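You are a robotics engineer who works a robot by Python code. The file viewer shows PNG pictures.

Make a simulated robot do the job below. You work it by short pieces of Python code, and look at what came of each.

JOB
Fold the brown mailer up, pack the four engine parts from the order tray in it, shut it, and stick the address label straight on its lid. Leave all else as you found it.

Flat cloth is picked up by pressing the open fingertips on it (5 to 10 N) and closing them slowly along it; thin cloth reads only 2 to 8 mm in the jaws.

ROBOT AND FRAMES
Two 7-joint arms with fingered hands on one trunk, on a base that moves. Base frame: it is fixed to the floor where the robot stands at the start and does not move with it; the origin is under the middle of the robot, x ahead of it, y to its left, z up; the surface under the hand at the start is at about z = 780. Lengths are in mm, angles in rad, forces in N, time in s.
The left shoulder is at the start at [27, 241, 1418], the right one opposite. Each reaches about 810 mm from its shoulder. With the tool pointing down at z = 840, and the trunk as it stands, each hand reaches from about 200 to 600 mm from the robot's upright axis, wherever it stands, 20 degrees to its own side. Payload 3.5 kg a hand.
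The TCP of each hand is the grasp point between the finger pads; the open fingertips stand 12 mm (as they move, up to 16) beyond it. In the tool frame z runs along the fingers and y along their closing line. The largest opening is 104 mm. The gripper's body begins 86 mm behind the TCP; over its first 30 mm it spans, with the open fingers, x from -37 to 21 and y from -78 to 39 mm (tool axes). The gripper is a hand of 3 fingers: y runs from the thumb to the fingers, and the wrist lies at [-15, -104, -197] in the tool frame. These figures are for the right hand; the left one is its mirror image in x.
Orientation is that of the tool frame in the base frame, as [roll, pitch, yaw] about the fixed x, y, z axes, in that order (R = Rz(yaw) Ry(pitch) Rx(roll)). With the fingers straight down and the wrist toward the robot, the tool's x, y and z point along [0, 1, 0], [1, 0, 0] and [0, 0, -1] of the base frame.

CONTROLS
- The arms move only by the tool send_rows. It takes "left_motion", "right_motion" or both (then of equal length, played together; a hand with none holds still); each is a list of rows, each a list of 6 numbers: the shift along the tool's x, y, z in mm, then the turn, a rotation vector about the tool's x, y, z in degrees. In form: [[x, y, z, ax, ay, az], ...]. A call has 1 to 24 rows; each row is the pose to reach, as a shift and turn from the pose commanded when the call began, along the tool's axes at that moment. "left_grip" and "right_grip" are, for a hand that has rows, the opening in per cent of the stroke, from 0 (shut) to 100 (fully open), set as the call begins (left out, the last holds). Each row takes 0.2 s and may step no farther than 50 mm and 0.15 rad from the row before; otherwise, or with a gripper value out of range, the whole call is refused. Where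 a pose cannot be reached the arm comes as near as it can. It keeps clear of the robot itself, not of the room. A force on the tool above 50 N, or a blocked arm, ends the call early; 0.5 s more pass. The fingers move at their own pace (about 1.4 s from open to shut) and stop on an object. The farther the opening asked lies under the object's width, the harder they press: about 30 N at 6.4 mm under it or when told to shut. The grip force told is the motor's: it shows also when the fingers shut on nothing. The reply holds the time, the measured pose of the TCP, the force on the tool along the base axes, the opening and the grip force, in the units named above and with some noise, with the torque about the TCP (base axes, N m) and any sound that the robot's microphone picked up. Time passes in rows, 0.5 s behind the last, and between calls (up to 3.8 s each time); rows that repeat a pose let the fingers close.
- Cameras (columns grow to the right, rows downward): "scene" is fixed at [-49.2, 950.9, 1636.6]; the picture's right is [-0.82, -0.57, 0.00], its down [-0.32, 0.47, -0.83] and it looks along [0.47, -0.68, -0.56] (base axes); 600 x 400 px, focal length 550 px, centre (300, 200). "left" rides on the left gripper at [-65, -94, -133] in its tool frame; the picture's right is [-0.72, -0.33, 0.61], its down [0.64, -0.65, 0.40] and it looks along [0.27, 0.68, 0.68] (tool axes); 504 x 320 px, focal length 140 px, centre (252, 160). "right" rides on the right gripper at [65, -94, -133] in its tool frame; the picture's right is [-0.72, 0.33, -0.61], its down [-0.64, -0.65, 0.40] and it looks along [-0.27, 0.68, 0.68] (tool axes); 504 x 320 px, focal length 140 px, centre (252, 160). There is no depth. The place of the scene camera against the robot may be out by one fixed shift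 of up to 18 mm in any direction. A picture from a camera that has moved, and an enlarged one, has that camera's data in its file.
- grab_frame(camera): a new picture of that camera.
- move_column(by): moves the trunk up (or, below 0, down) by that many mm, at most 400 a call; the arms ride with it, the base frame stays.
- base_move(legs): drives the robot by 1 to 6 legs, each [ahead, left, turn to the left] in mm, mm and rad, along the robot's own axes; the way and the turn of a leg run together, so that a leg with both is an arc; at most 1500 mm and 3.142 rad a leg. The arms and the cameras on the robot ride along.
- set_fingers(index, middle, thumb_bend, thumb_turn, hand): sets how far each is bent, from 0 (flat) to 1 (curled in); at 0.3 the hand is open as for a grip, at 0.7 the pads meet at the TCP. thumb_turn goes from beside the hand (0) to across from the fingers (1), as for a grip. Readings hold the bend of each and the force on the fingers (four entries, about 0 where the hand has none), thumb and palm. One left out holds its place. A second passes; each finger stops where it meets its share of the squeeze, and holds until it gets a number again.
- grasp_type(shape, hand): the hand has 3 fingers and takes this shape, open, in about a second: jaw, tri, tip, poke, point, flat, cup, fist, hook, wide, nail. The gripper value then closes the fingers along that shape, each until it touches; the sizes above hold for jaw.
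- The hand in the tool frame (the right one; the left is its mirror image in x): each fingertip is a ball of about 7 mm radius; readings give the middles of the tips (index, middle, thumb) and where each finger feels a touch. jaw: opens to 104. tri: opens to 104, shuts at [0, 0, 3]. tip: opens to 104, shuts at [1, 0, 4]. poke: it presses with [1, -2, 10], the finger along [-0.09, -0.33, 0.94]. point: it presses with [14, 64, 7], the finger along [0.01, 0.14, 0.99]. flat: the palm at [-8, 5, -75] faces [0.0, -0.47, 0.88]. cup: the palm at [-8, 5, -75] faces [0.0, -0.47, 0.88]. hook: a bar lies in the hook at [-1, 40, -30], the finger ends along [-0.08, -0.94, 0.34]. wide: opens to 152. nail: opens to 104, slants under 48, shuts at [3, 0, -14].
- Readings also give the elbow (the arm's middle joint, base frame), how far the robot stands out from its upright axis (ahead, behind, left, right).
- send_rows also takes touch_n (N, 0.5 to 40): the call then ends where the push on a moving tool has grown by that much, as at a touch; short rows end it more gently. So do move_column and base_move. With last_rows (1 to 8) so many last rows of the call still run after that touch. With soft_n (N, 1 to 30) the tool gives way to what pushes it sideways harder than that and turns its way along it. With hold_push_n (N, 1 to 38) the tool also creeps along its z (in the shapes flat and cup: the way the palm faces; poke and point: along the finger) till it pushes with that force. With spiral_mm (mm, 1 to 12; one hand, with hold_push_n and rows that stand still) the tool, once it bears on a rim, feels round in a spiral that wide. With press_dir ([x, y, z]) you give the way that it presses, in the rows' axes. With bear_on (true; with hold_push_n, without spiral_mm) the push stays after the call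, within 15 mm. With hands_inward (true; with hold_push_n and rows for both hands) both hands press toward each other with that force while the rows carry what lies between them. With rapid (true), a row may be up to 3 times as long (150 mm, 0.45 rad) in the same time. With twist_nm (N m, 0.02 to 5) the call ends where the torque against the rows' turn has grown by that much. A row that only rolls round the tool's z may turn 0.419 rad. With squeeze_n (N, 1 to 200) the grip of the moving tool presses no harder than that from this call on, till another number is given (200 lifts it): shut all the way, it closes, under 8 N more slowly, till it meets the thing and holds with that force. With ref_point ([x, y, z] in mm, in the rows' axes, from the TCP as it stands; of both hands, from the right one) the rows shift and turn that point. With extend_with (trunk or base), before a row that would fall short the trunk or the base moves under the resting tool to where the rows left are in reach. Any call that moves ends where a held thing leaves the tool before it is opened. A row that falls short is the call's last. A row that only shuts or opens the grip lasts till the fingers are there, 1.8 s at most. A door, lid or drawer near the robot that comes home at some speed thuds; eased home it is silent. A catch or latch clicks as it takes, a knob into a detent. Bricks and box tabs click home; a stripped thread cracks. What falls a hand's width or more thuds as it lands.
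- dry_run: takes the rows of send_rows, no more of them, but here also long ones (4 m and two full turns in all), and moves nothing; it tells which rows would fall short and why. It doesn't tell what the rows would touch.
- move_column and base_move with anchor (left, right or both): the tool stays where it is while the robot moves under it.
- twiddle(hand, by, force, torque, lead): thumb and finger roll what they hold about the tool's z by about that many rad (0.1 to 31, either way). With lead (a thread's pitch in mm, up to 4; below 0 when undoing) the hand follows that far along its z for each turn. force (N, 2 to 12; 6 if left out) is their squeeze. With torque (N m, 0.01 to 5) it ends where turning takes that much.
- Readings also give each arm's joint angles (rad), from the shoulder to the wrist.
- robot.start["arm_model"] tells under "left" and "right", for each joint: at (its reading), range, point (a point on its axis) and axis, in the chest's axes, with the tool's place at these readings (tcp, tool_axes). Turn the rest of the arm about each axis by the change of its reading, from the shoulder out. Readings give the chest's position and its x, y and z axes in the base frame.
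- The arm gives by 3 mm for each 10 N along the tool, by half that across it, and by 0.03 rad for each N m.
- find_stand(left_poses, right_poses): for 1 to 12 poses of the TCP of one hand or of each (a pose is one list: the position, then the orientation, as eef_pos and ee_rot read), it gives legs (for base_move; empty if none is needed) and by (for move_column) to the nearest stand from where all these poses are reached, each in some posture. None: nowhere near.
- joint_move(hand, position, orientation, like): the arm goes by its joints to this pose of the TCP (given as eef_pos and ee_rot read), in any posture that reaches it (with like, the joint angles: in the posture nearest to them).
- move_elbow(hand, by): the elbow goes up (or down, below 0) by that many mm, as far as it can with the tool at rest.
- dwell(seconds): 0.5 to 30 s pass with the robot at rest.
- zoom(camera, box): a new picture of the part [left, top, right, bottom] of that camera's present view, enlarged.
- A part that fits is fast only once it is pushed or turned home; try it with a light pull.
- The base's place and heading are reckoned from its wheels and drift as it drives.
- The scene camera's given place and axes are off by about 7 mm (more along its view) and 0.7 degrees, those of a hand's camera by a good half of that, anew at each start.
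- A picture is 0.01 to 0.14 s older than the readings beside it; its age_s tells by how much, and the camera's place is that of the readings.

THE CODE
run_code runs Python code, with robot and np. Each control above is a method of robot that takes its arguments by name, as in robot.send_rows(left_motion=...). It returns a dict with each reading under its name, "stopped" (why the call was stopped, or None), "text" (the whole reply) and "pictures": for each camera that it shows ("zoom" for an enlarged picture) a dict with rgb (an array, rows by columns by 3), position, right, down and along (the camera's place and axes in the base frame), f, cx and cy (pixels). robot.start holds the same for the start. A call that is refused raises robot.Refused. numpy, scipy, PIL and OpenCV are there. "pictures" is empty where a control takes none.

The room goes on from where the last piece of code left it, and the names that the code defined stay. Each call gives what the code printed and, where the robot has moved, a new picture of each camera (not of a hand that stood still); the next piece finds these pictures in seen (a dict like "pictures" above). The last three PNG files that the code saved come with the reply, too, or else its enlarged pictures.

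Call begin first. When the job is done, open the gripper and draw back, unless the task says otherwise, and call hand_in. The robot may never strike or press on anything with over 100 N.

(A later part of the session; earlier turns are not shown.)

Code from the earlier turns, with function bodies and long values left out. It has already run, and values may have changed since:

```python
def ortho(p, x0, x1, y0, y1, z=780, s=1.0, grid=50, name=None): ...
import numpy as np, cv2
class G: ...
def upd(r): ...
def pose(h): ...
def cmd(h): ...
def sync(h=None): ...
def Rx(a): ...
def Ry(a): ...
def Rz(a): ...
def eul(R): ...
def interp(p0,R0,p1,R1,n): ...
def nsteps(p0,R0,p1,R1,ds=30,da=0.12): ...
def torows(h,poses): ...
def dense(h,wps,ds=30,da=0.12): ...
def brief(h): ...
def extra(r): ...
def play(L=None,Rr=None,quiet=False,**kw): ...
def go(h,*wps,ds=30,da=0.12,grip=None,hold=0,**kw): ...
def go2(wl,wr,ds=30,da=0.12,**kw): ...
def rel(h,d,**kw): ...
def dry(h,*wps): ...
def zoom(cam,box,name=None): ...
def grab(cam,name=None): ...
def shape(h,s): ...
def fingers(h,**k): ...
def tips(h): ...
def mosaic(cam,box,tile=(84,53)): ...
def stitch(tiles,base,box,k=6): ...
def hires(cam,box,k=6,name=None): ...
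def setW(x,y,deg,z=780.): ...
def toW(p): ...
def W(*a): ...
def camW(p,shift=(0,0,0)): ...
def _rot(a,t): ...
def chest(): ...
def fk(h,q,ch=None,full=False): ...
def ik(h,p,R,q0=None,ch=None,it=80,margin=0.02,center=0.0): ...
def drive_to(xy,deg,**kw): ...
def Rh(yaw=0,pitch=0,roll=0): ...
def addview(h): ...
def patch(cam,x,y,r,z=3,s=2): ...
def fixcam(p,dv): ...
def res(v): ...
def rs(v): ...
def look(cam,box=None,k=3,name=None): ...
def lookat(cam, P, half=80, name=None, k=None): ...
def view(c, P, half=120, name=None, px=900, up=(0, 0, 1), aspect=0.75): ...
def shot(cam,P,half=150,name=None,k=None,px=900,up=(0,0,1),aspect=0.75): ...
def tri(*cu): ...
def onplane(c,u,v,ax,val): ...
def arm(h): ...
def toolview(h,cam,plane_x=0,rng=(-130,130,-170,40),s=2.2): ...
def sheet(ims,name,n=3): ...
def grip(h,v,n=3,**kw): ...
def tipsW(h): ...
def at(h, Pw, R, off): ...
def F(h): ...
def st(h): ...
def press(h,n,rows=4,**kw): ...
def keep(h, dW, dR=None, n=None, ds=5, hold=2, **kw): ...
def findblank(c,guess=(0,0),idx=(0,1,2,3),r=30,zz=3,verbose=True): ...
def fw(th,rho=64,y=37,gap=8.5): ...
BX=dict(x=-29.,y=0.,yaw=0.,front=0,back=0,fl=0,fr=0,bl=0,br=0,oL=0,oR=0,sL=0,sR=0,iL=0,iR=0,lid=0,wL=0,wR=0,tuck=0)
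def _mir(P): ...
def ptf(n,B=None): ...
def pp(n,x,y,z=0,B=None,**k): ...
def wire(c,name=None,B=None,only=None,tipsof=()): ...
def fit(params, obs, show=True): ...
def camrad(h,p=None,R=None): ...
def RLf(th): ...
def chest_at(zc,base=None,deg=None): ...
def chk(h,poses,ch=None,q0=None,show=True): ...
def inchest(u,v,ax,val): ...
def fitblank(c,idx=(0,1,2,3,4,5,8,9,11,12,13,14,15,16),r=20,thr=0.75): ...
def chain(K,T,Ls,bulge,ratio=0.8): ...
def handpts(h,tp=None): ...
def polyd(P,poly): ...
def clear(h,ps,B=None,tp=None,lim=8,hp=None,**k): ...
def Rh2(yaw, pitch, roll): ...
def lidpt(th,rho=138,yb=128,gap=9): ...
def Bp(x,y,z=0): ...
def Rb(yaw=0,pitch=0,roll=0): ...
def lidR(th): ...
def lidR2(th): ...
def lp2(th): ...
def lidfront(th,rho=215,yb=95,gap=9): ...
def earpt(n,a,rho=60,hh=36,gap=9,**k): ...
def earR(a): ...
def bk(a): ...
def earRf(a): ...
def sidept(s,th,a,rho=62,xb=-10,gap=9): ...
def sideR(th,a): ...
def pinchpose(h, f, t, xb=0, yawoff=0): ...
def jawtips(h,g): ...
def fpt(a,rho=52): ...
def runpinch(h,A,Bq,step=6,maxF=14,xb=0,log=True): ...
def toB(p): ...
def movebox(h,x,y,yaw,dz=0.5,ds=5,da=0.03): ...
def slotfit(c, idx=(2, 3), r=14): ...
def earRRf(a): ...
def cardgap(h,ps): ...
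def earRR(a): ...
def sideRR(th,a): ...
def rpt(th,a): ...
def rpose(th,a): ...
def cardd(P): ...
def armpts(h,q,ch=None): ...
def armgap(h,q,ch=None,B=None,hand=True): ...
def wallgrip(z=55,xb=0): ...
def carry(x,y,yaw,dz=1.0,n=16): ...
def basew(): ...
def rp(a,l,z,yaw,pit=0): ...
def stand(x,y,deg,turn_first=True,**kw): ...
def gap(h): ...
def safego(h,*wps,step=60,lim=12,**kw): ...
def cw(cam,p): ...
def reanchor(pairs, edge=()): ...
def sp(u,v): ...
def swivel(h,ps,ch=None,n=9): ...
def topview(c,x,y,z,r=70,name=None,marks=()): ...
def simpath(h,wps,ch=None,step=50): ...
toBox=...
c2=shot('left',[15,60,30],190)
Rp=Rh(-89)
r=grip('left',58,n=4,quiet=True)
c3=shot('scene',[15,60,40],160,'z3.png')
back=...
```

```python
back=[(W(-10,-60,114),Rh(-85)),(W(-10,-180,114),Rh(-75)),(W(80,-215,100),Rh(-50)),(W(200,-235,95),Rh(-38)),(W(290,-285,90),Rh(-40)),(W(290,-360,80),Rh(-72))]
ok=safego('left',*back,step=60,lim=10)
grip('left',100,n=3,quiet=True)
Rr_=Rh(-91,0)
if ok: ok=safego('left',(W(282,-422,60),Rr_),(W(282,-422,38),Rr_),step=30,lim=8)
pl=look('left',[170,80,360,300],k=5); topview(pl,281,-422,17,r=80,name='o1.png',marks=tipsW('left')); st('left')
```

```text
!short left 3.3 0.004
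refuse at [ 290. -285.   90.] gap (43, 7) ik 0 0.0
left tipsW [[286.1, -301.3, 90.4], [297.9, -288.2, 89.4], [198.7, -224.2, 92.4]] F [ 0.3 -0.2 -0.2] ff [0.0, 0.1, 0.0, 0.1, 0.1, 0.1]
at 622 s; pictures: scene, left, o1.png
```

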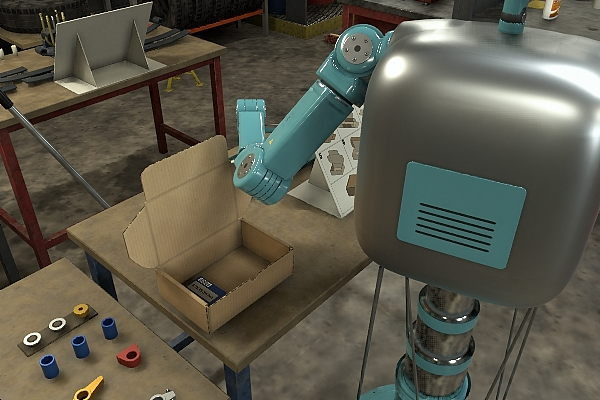

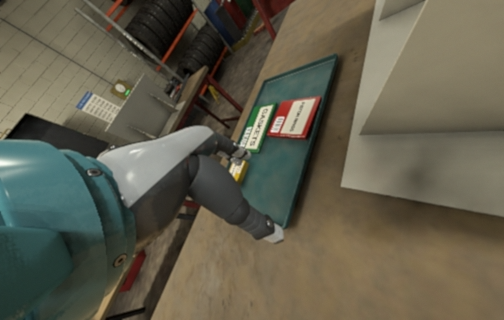

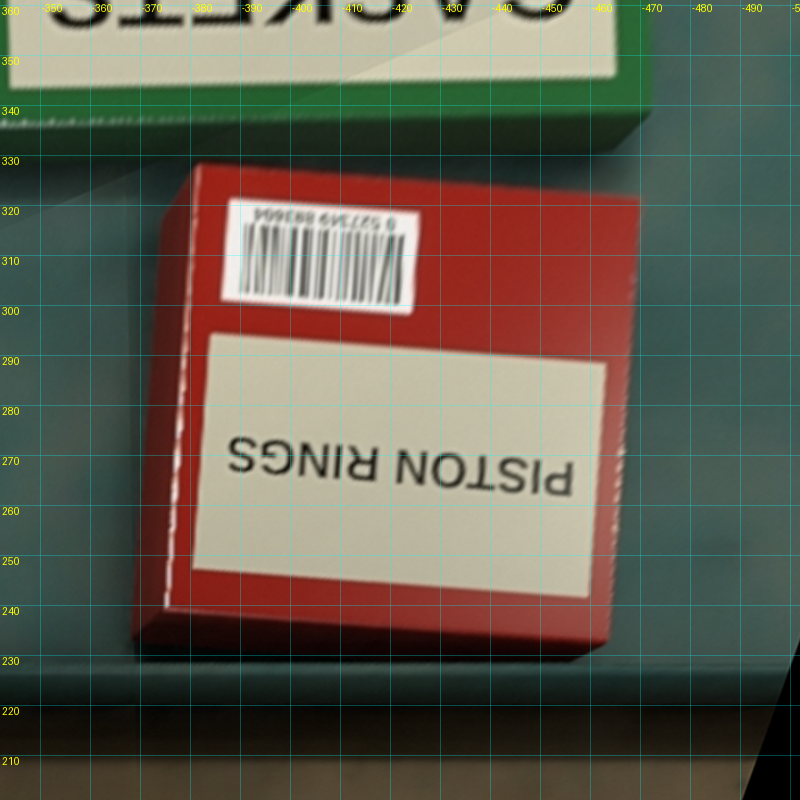

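```python
arm('left'); r=upd(robot.move_elbow(hand='left',by=-60)); sync(); arm('left'); print(gap('left'))
ok=safego('left',(W(285,-300,90),Rh(-42)),(W(290,-360,80),Rh(-70)),(W(282,-422,60),Rr_),(W(282,-422,38),Rr_),step=35,lim=8)
pl=look('left',[170,80,360,300],k=5); topview(pl,281,-422,17,r=80,name='o1.png',marks=tipsW('left')); st('left')
```

```text
left q [-0.52, 0.45, 0.83, 1.84, 0.67, -1.04, 0.08] elbowW [-43.1  -7.8 284.1] wristW [ 174.6 -183.6  291.7]
left q [-0.16, 0.2, 1.07, 1.85, 0.52, -1.29, -0.32] elbowW [-84.6 -99.3 226.7] wristW [ 174.6 -183.3  291.2]
(45, 23)
gap (18, 66) left q [0.32, 0.64, 0.58, 0.86, 0.97, -1.21, -1.26] elbowW [  53.4 -198.7  293.3] wristW [ 300.4 -317.4  236. ]
left tipsW [[274.2, -480.1, 36.0], [291.7, -481.5, 35.1], [282.4, -363.8, 37.0]] F [ 0.2  0.3 -0.3] ff [0.1, 0.0, 0.1, 0.1, 0.1, 0.1]
at 637 s; pictures: scene, left, o1.png
```

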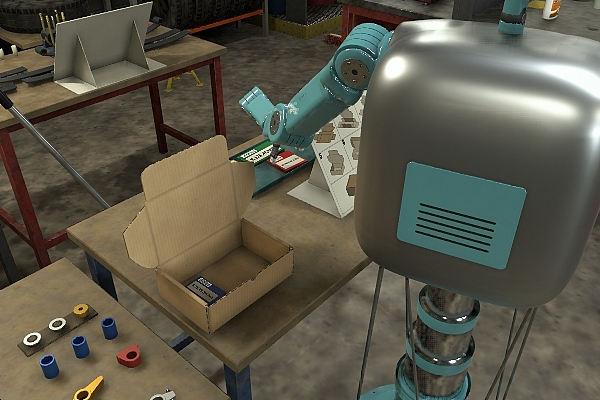

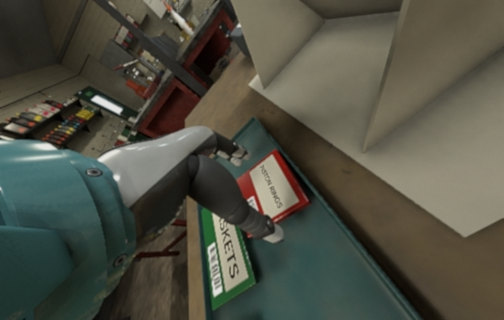

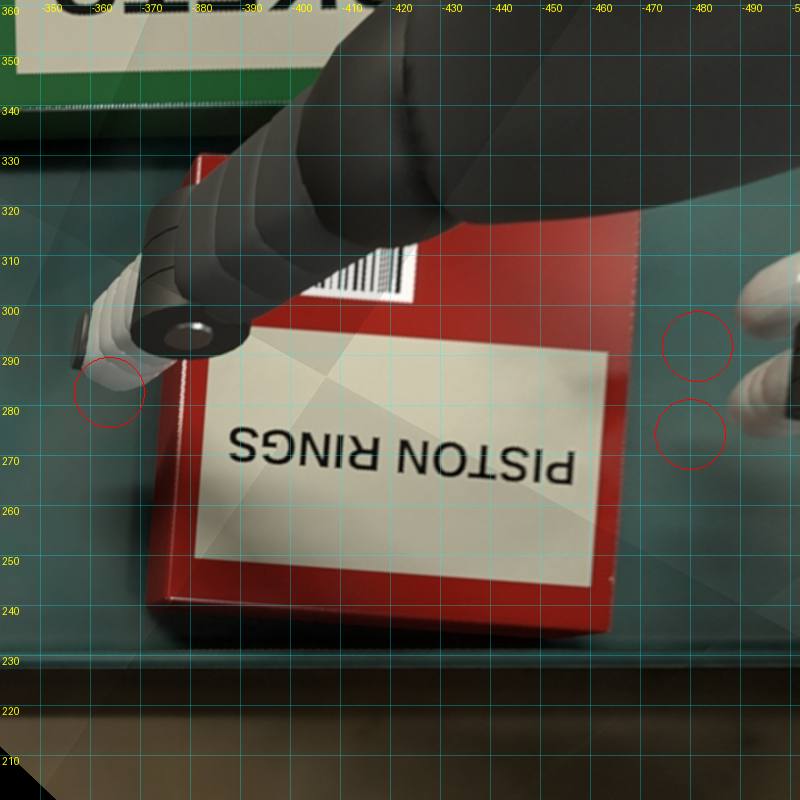

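```python
Rr_=Rh(-92.5,0)
q,e,a=ik('left',W(282.5,-422.5,14),Rr_); print(e,armgap('left',q))
r=go('left',(W(282.5,-422.5,21),Rr_),ds=6,touch_n=2,quiet=True); print(r['stopped'],gap('left'))
r=go('left',(W(282.5,-422.5,10),Rr_),ds=2,touch_n=1.5,quiet=True); print(r['stopped']); st('left')
keep('left',[0,0,0.7]); grip('left',0,n=6,squeeze_n=10,quiet=True); st('left'); print(G.S['left_width'],G.S.get('left_touch'))
r=rel('left',[0,0,55],ds=6,quiet=True); print(extra(r)); st('left'); print(G.S['left_width'],gap('left'))
c=shot('left',toW(pose('left')[0]),110,'z1.png')
```

```text
0.11886921700333515 (12, 77)
None (15, 73)
stopped in row 5 (left hand): the force on the tool changed by as much as was asked; the commanded pose now lies on the row's line, as far along as the tool got
left tipsW [[274.9, -477.5, 12.8], [291.2, -479.9, 11.4], [285.3, -361.5, 14.8]] F [0.7 0.7 0.3] ff [0.0, 0.0, 0.1, 0.1, 0.0, 0.1]
left tipsW [[274.3, -472.6, 12.2], [291.3, -473.4, 12.8], [285.0, -371.4, 15.0]] F [-0.1 -0.6  0.8] ff [7.2, 2.7, 0.0, 0.0, 9.8, 0.0]
90.7 [[-5.7, 46.3, 0.0], [10.3, 46.3, 2.9], [0.3, -44.0, 1.8]]
left joints allow a turn about the tool's z of: [0.349, -2.967]
left tipsW [[274.1, -471.3, 65.7], [291.0, -472.2, 66.3], [285.3, -370.1, 67.7]] F [ 0.5 -0.  -0.6] ff [6.6, 2.8, 0.1, 0.0, 10.0, 0.0]
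90.7 (26, 62)
at 647 s; pictures: scene, left, z1.png
```

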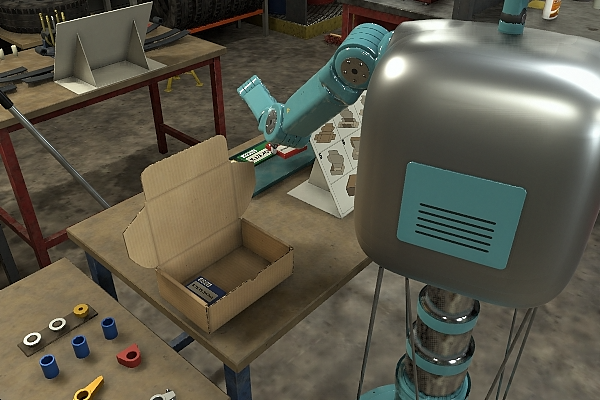

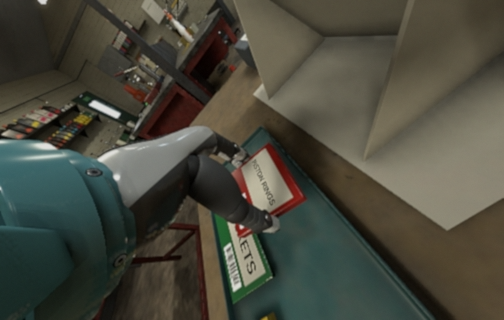

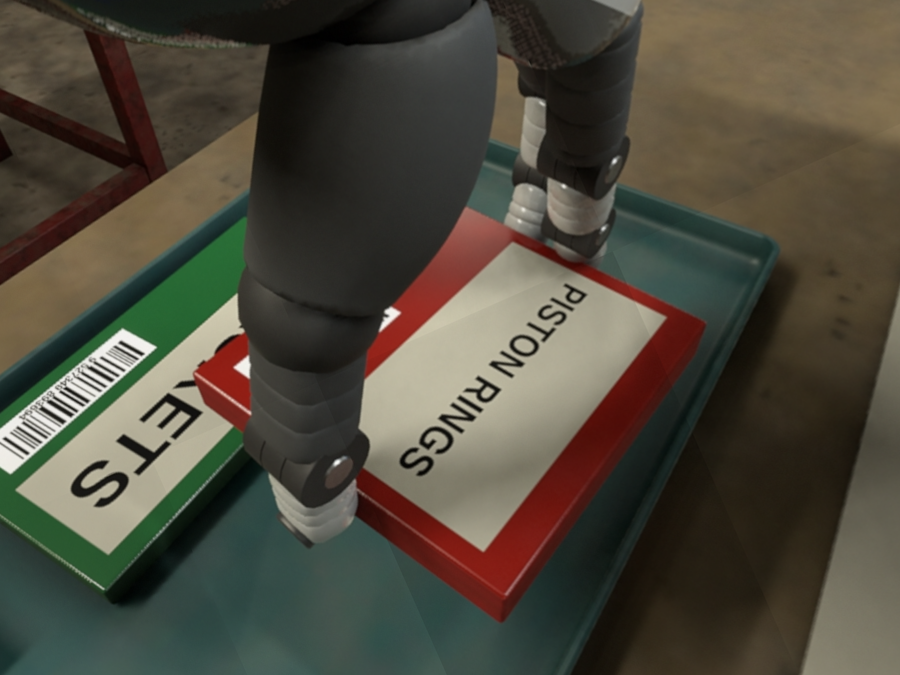

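```python
toBox=[(W(290,-360,85),Rh(-70)),(W(285,-300,92),Rh(-42)),(W(200,-240,95),Rh(-38)),(W(80,-220,100),Rh(-50)),(W(-10,-180,114),Rh(-75)),(W(-10,-60,114),Rh(-85)),(W(28,16,114),Rh(-88))]
ok=safego('left',*toBox,step=50,lim=6); st('left'); print(G.S['left_width'])
if ok:
    Rp=Rh(-88)
    go('left',(W(28,16,26),Rp),ds=15,quiet=True); print(gap('left'),clear('left',pose('left'),lim=12))
    r=go('left',(W(28,16,10),Rp),ds=2,touch_n=2,quiet=True); print(r['stopped']); st('left')
    c3=shot('scene',[15,60,40],160,'z3.png')
```

```text
!short left 3.6 0.01
gap (260, 32) left q [-1.16, -0.07, 1.19, 1.8, 1.8, -1.31, -1.7] elbowW [-223.4  100.5  401.1] wristW [ 40.6 120.1 310.2]
left tipsW [[26.3, -38.1, 109.2], [43.6, -36.8, 109.4], [29.2, 63.8, 110.1]] F [-0.4 -0.7 -0.6] ff [4.9, 3.7, 0.0, 0.0, 9.3, 0.1]
90.0
(261, 30) {'mid1-iR': 9.3, 'mid2-iR': 9.3, 'mid3-iR': 10.6, 'idx3-base': 11.9}
stopped in row 7 (left hand): the force on the tool changed by as much as was asked; the commanded pose now lies on the row's line, as far along as the tool got
left tipsW [[24.1, -36.8, 12.8], [39.8, -35.8, 14.2], [25.6, 65.4, 15.5]] F [ 0.5 -0.6  0.8] ff [5.2, 4.1, 0.0, 0.0, 9.4, 0.0]
at 667 s; pictures: scene, left, z3.png
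```

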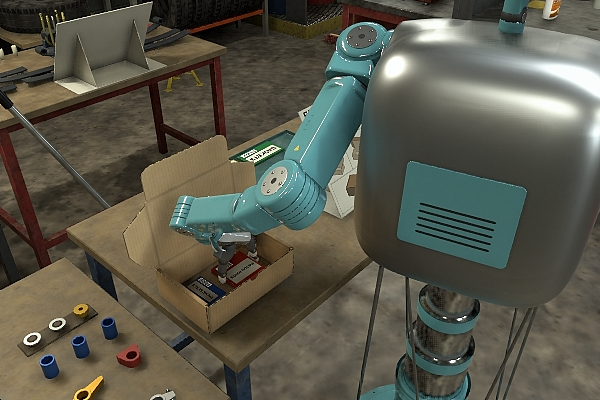

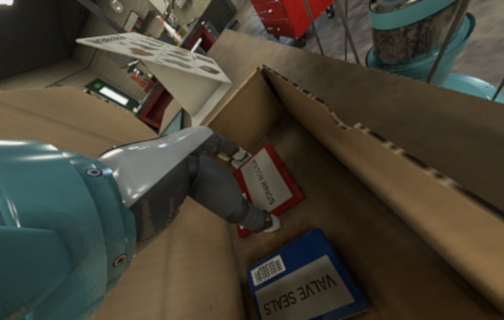

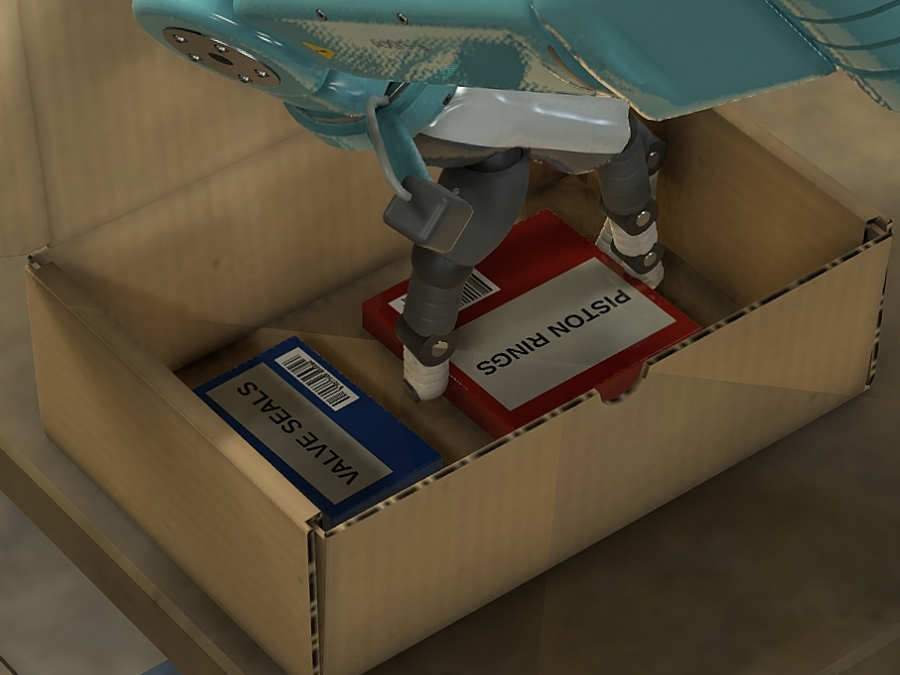

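```python
r=grip('left',98,n=3,quiet=True); st('left')
go('left',(W(22,16,114),Rh(-88)),ds=15,quiet=True)
shape('left','wide'); WT={}
for g in(100,90,80): grip('left',g,n=2,quiet=True); WT[g]=np.array(G.S['left_fingertips']); print(g,G.S['left_width'],WT[g].tolist())
c3=shot('scene',toW(pose('left')[0])+[0,0,40],120,'z3.png')
shape('left','jaw'); grip('left',60,n=2,quiet=True)
G.hp['left']=handpts('left',WT[100])
b,hd=basew()
for zc,db in[(1295,0),(1250,0),(1250,25),(1220,25)]:
    ch=chest_at(zc,(b[0]+6,b[1]+db),hd)
    for x,rol,pit in[(377,0,0),(377,12,0),(360,12,0),(360,20,0),(377,22,0)]:
        R=Rh(-89,pit,rol); ps=at('left',[x,-406,12],R,[0,0,-10])
        q,e,a=ik('left',*ps,[0.4,0.7,0.5,0.6,1,-1.2,-1.3],ch); print(zc,db,x,rol,'e',round(e),'q4',q[3].round(2),armgap('left',q,ch),toW(fk('left',q,ch,True)[2][5]).round())
```

```text
left tipsW [[23.4, -41.2, 14.9], [40.2, -40.9, 13.6], [26.2, 73.9, 15.9]] F [ 1.  -0.2  0.2] ff [0.1, 0.0, 0.1, 0.1, 0.0, 0.0]
left wide [[-6.6, 82.9, -13.9], [11.9, 83.2, -13.1], [0.7, -81.6, -12.8]] [0.14, 0.16, 0.0, 1.0] 
100 151.5 [[-6.6, 82.9, -13.9], [11.9, 83.2, -13.1], [0.1, -84.6, -15.5]]
90 134.1 [[-5.6, 70.5, -4.7], [11.0, 73.0, -5.4], [0.3, -71.4, -5.0]]
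80 123.6 [[-6.4, 67.2, -3.8], [10.8, 67.9, -1.2], [-1.2, -69.4, -4.3]]
left jaw [[-5.6, 59.4, 2.5], [9.9, 59.1, 3.9], [-0.2, -59.2, 1.6]] [0.31, 0.3, 0.26, 0.97] 
1295 0 377 0 e 65 q4 0.05 (34, 142) [ 334. -300.  212.]
1295 0 377 12 e 31 q4 0.05 (24, 138) [ 326. -305.  201.]
1295 0 360 12 e 9 q4 0.08 (25, 133) [ 326. -302.  200.]
1295 0 360 20 e 0 q4 0.59 (21, 73) [ 308. -302.  193.]
1295 0 377 22 e 0 q4 0.36 (17, 99) [ 319. -303.  191.]
1250 0 377 0 e 35 q4 0.05 (26, 134) [ 360. -301.  205.]
1250 0 377 12 e 0 q4 0.47 (23, 77) [ 351. -302.  198.]
1250 0 360 12 e 0 q4 0.73 (35, 46) [ 334. -302.  198.]
1250 0 360 20 e 0 q4 0.93 (43, 24) [ 308. -302.  193.]
1250 0 377 22 e 0 q4 0.83 (39, 33) [ 319. -303.  191.]
1250 25 377 0 e 41 q4 0.05 (32, 125) [ 354. -300.  206.]
1250 25 377 12 e 0 q4 0.22 (27, 101) [ 351. -302.  198.]
1250 25 360 12 e 0 q4 0.64 (37, 47) [ 334. -302.  198.]
1250 25 360 20 e 0 q4 0.88 (46, 21) [ 308. -303.  193.]
1250 25 377 22 e 0 q4 0.77 (42, 32) [ 319. -303.  191.]
1220 25 377 0 e 22 q4 0.05 (26, 119) [ 371. -301.  203.]
1220 25 377 12 e 0 q4 0.68 (43, 33) [ 351. -302.  198.]
1220 25 360 12 e 0 q4 0.86 (52, 14) [ 334. -302.  198.]
1220 25 360 20 e 0 q4 1.04 (58, 0) [ 308. -302.  193.]
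1220 25 377 22 e 0 q4 0.95 (55, 6) [ 319. -303.  191.]
at 682 s; pictures: scene, left, z3.png
```

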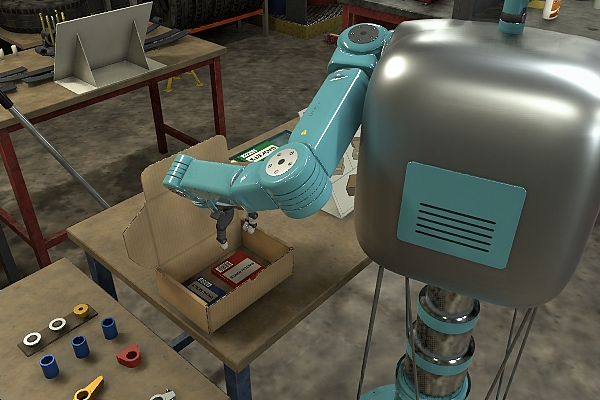

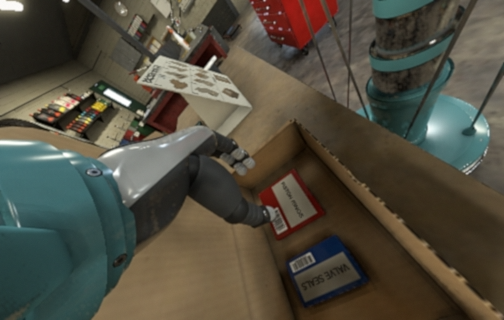

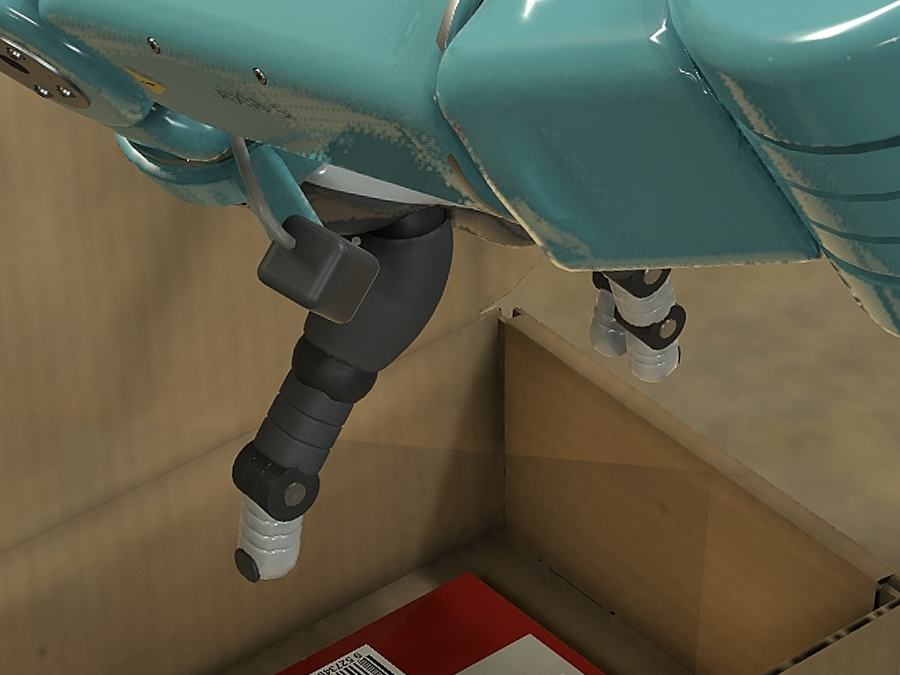

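```python
back=[(W(-10,-60,114),Rh(-85)),(W(-10,-180,114),Rh(-75)),(W(80,-215,100),Rh(-50)),(W(200,-235,95),Rh(-38))]
ok=safego('left',*back,step=60,lim=10)
r=upd(robot.move_elbow(hand='left',by=-50)); sync(); print(gap('left'))
Rg=Rh(-89,0,20)
ok=ok and safego('left',(W(285,-300,90),Rh(-42)),(W(320,-370,80),Rh(-70,0,10)),at('left',[362,-406,65],Rg,[0,0,-10]),step=35,lim=8)
shape('left','wide'); grip('left',96,n=2,quiet=True); print(G.S['left_width'],G.S['left_fingertips'])
offW=np.array([-3,0,np.array(G.S['left_fingertips'])[[0,2],2].mean()])
ok=ok and safego('left',at('left',[364,-406,30],Rg,offW),step=35,lim=8)
pl=look('left',[170,60,380,320],k=4); topview(pl,377,-400,13.5,r=95,name='o1.png',marks=tipsW('left')); st('left')
```

```text
gap (72, 28) left q [-0.62, 0.3, 0.86, 2.02, 0.62, -1.03, 0.1] elbowW [-91.2  16.5 286.1] wristW [ 126.3 -159.7  293.1]
(73, 34)
gap (38, 63) left q [0.27, 0.72, 0.51, 0.84, 1.02, -0.89, -1.4] elbowW [  65.5 -182.5  306.4] wristW [ 311.2 -301.6  244.9]
left wide [[-6.4, 81.2, -13.8], [10.4, 82.7, -12.9], [1.6, -81.6, -12.4]] [0.15, 0.17, 0.0, 1.0] 
146.2 [[-6.0, 78.8, -11.3], [11.4, 79.7, -11.1], [-0.3, -79.8, -11.5]]
gap (23, 83) left q [0.42, 0.72, 0.48, 0.54, 1.07, -0.8, -1.62] elbowW [  73.2 -211.8  318.5] wristW [ 314.6 -303.2  210.1]
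left tipsW [[364.0, -485.3, 28.5], [380.4, -485.9, 34.3], [366.3, -325.9, 30.9]] F [-0.1  0.1 -0.9] ff [0.0, 0.1, 0.0, 0.0, 0.1, 0.1]
at 701 s; pictures: scene, left, o1.png
```

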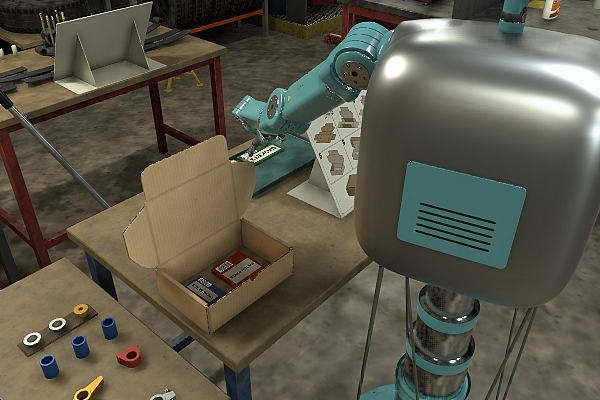

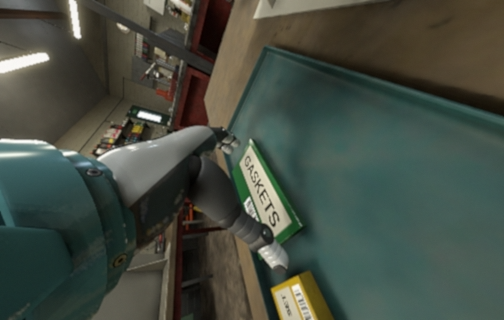

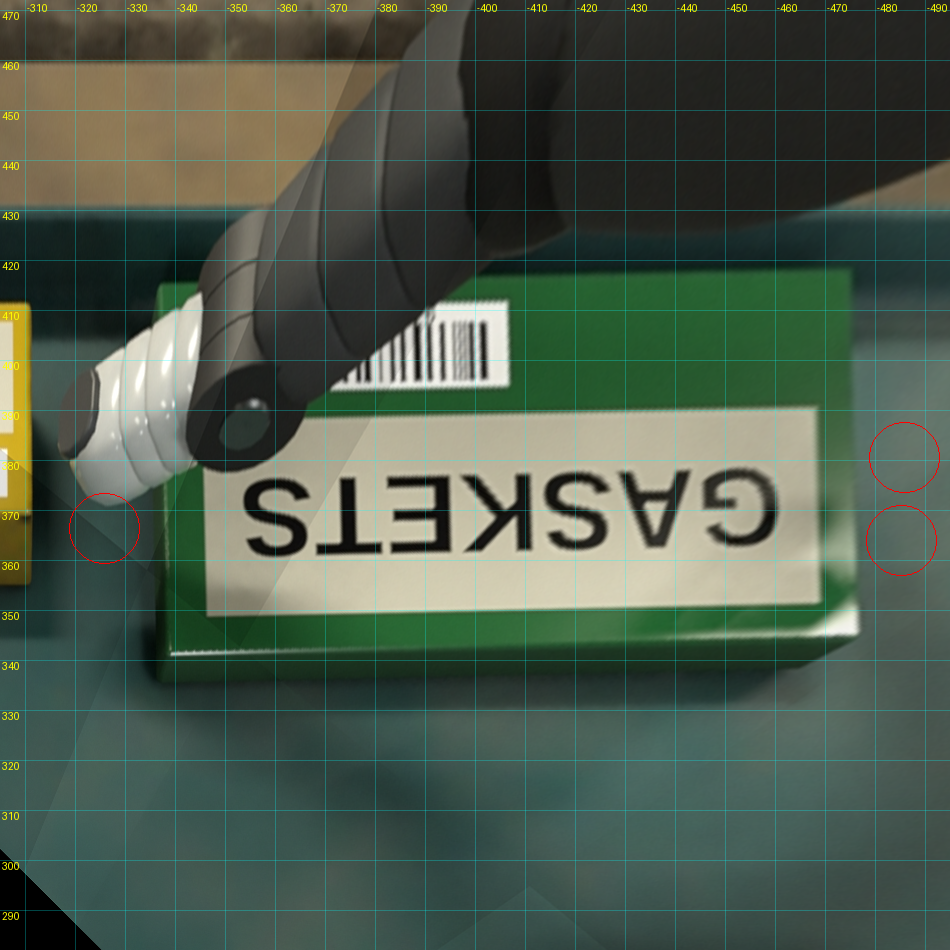

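```python
import inspect
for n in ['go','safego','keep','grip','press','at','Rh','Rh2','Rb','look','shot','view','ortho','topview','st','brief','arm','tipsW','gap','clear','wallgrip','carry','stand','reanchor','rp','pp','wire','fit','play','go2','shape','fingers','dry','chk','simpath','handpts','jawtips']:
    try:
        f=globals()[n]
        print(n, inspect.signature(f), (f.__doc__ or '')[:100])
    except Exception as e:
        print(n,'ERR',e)
print(BX)
print(tipsW('left'))
```

```text
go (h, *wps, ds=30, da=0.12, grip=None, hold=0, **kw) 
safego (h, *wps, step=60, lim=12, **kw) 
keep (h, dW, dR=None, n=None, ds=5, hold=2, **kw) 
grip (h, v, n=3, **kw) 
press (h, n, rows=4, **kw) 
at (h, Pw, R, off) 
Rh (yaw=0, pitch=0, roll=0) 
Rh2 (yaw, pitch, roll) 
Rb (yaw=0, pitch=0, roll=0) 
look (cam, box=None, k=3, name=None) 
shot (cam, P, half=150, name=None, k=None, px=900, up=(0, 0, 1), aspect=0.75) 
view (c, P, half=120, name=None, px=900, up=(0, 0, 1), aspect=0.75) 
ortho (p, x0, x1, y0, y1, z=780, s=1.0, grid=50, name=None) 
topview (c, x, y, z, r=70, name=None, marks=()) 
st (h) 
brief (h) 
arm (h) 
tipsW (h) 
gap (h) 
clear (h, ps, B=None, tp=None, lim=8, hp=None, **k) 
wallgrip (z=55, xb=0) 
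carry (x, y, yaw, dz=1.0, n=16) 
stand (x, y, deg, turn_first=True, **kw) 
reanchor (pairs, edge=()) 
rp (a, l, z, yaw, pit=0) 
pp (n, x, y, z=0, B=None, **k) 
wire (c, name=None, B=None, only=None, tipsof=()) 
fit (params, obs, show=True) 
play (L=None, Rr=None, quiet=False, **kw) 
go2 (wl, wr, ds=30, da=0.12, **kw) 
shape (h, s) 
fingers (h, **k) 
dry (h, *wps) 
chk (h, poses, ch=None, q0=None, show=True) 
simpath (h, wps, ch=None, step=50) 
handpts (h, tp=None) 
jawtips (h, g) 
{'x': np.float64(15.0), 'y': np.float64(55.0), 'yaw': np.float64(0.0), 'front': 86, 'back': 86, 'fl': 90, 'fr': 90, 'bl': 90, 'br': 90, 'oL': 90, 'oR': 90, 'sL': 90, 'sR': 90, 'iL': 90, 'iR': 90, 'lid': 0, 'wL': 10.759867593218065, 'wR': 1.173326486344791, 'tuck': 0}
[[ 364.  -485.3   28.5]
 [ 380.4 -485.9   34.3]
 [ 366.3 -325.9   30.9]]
at 701 s; pictures: none, as the robot has not moved
```

```python
a=shot('left',(370,-405,15),half=130,name='a.png')
b=shot('scene',(340,-390,15),half=200,name='b.png')
c=look('scene',name='c.png',k=2)
st('left'); arm('left'); print(gap('left'))
```

```text
left tipsW [[364.0, -485.3, 28.5], [380.4, -485.9, 34.3], [366.3, -325.9, 30.9]] F [-0.1  0.1 -0.9] ff [0.0, 0.1, 0.0, 0.0, 0.1, 0.1]
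left q [0.42, 0.72, 0.48, 0.54, 1.07, -0.8, -1.62] elbowW [  73.2 -211.8  318.5] wristW [ 314.6 -303.2  210.1]
(23, 83)
at 701 s; pictures: a.png, b.png, c.png
```

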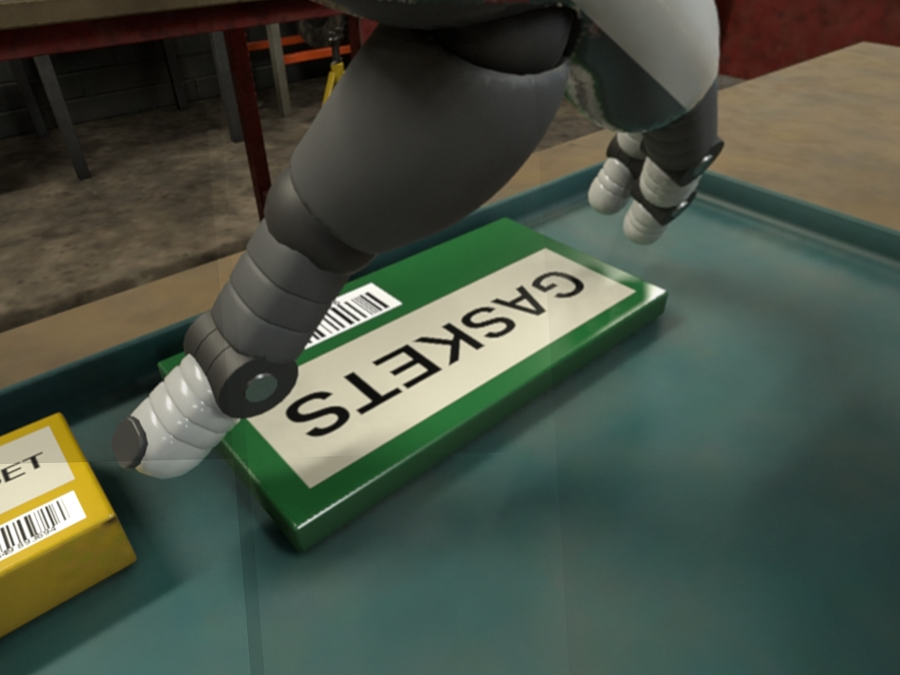

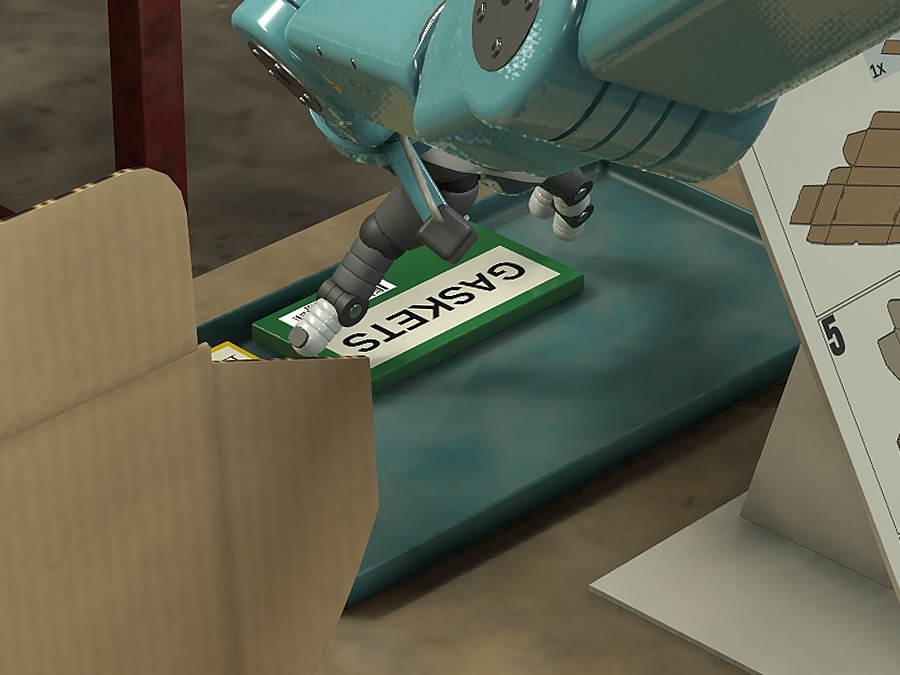

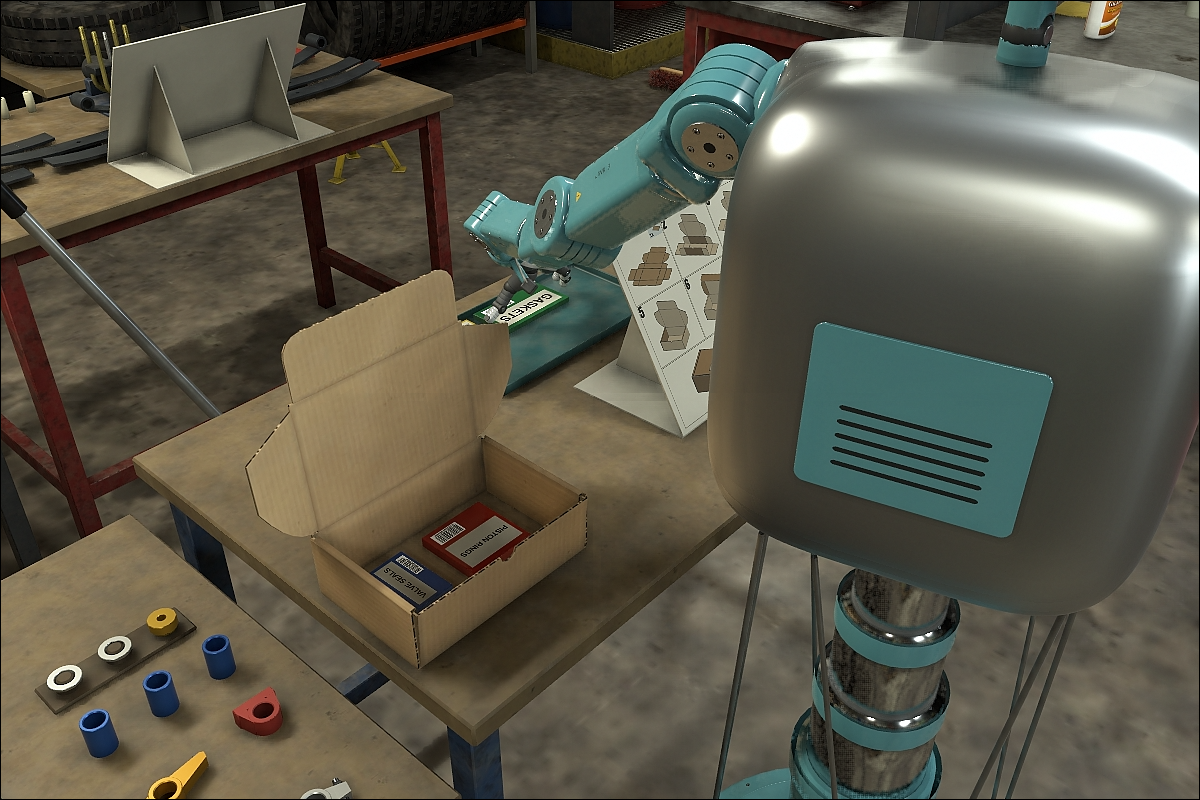

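```python
r=go('left',at('left',[364,-406,6],Rg,offW),ds=2,touch_n=1.5)
st('left'); print(gap('left'))
a=shot('left',(370,-405,15),half=130,name='a.png')
```

```text
> left hand out of reach, approached as far as the arm can: row 11 (row 11: the arm is stretched; short by 3.0 mm and 0.0 rad) | left joints allow a turn about the tool's z of: [0.0, 0.0] | stopped in row 11 (left hand): the force on the tool changed by as much as was asked; the commanded pose now lies on the row's line, as far along as the tool got
  stopped: stopped in row 11 (left hand): the force on the tool changed by as much as was asked; the commanded pose now lies on the row's line, as far along as the tool got
left: p=[ 894.7 -223.7  780.9] F=[-0.2  0.1  1.6] T=[-0.03, 0.01, 0.07] w=146.5 gf=0.1 ff=[1.0, 0.0, 0.0, 0.1, 0.4, 0.0] W=[ 369.5 -404.7    0.9]
left tipsW [[361.2, -485.0, 10.4], [378.0, -484.2, 15.3], [363.5, -323.7, 12.7]] F [-0.2  0.1  1.6] ff [1.0, 0.0, 0.0, 0.1, 0.4, 0.0]
(16, 118)
at 704 s; pictures: scene, left, a.png
```

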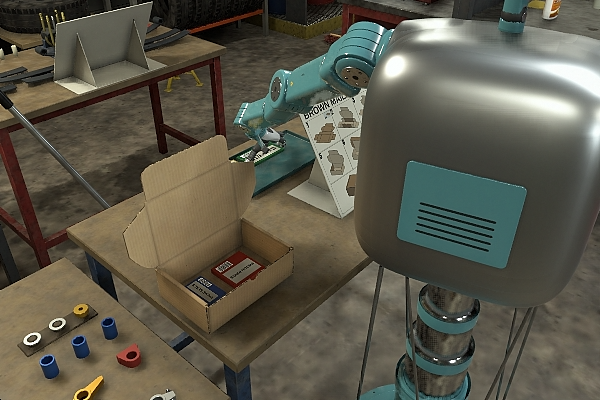

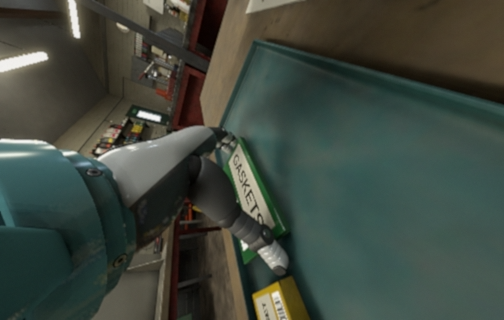

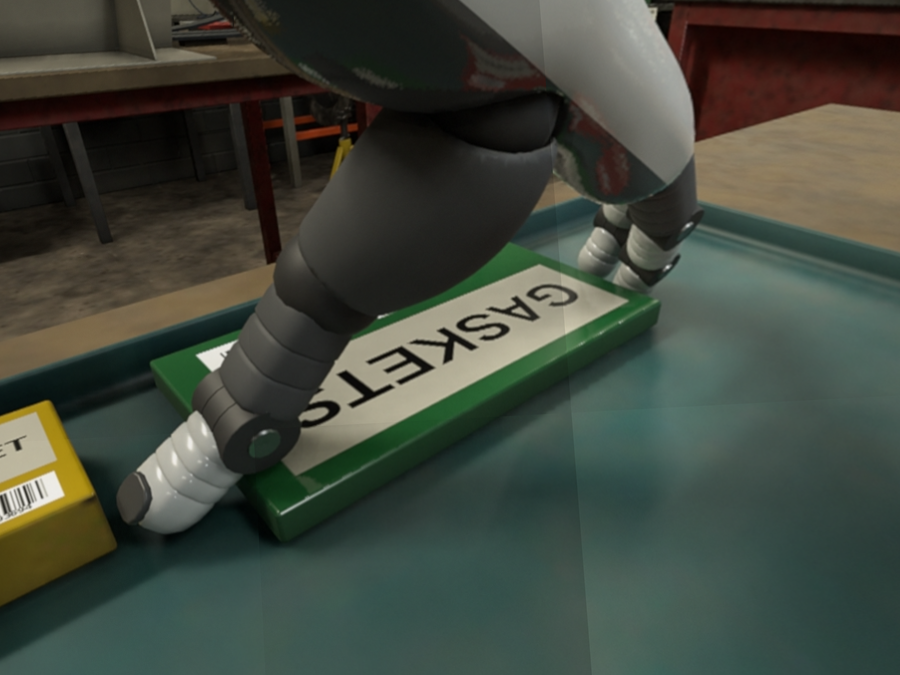

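```python
keep('left',[0,0,2.5])
r=grip('left',80,n=6,squeeze_n=6)
st('left'); print(gap('left'))
a=shot('left',(370,-405,15),half=130,name='a.png')
```

```text
> left joints allow a turn about the tool's z of: [0.0, -1.396]
left: p=[ 894.1 -224.4  782.1] F=[-1.1 -1.3  3. ] T=[-0.08, 0.04, -0.01] w=141.4 gf=4.7 ff=[4.2, 1.3, 0.0, 0.0, 3.5, 0.0] W=[ 369.  -405.4    2.1]
left tipsW [[361.4, -482.8, 9.8], [378.2, -482.6, 13.2], [364.3, -327.0, 10.1]] F [-1.  -1.4  3. ] ff [4.2, 1.3, 0.0, 0.0, 3.5, 0.0]
(15, 108)
at 706 s; pictures: scene, left, a.png
```

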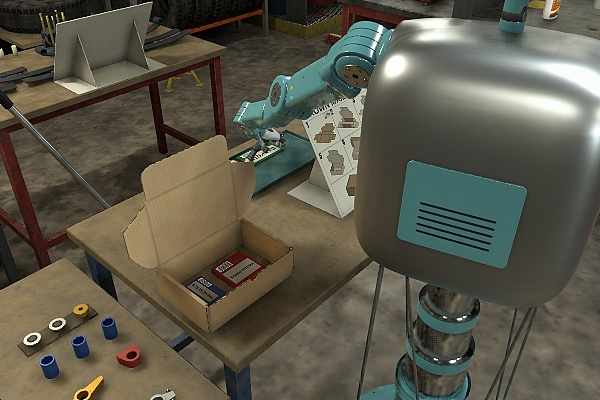

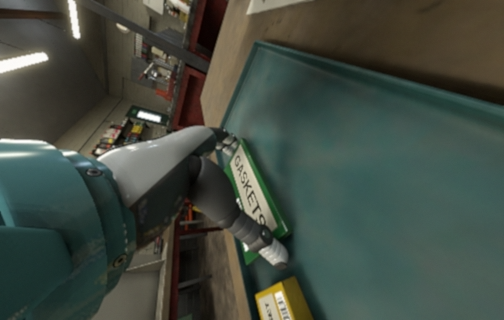

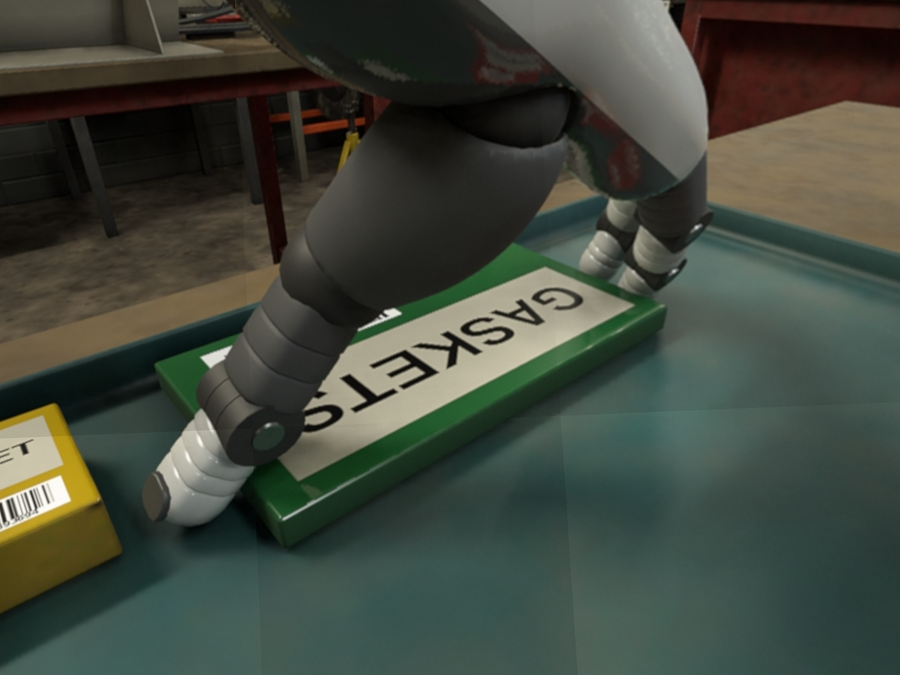

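```python
keep('left',[0,0,1.5])
st('left')
r=keep('left',[-25,0,0],ds=4)
st('left'); print(gap('left'))
a=shot('left',(350,-405,15),half=150,name='a.png')
```

```text
left tipsW [[361.1, -481.6, 11.3], [377.6, -480.1, 15.1], [365.0, -326.7, 13.5]] F [-0.4 -0.7  2.9] ff [3.7, 0.9, 0.1, 0.0, 3.2, 0.0]
left tipsW [[336.2, -481.3, 9.5], [353.0, -479.8, 14.2], [339.8, -326.8, 13.8]] F [0.5 0.9 1.9] ff [3.1, 0.8, 0.0, 0.1, 2.9, 0.0]
(31, 53)
at 708 s; pictures: scene, left, a.png
```

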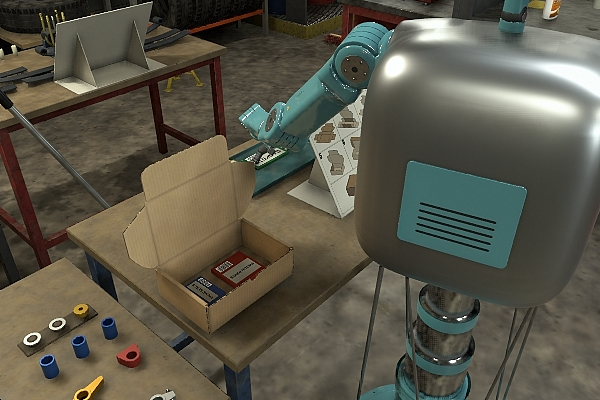

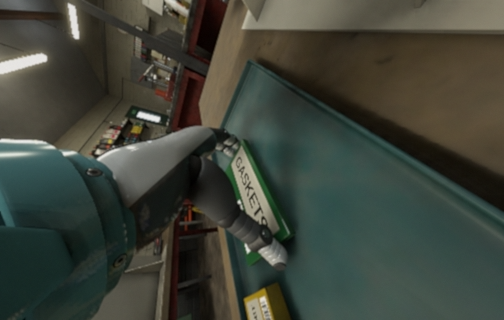

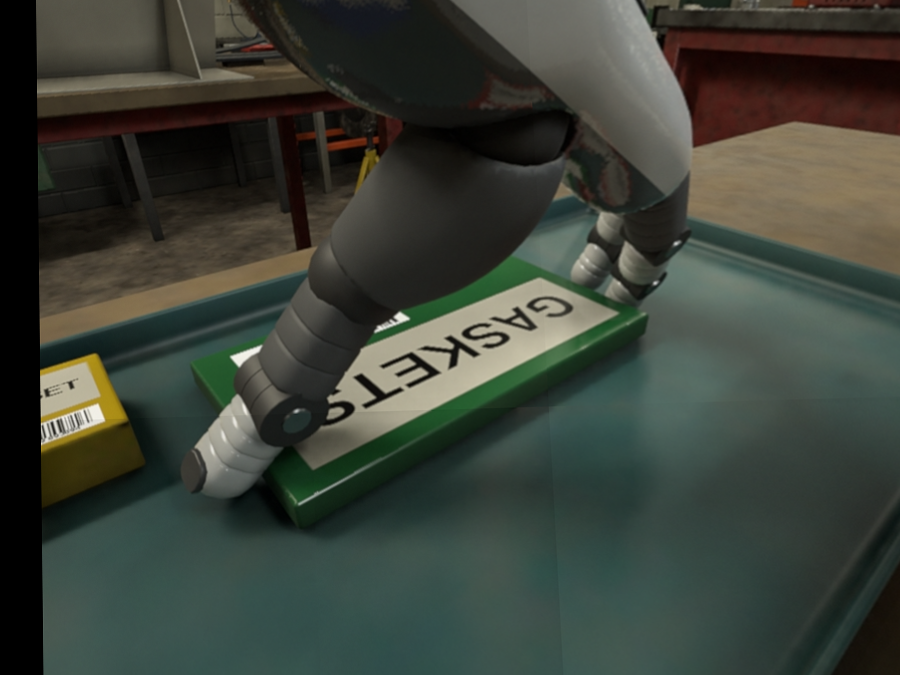

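```python
arm('left')
r=keep('left',[-20,0,0.5],ds=4)
st('left'); print(gap('left')); arm('left')
```

```text
left q [0.25, 0.67, 0.44, 0.75, 1.09, -0.76, -1.47] elbowW [  52.3 -184.   295.2] wristW [ 286.3 -301.1  195.5]
left tipsW [[315.9, -481.9, 10.5], [332.5, -480.7, 14.2], [318.0, -327.9, 13.7]] F [1.9 0.4 2.2] ff [1.4, 1.2, 0.1, 0.0, 3.5, 0.0]
(34, 38)
left q [0.15, 0.63, 0.44, 0.93, 1.03, -0.76, -1.33] elbowW [  38.5 -164.4  282.5] wristW [ 266.7 -301.9  196.5]
at 710 s; pictures: scene, left
```

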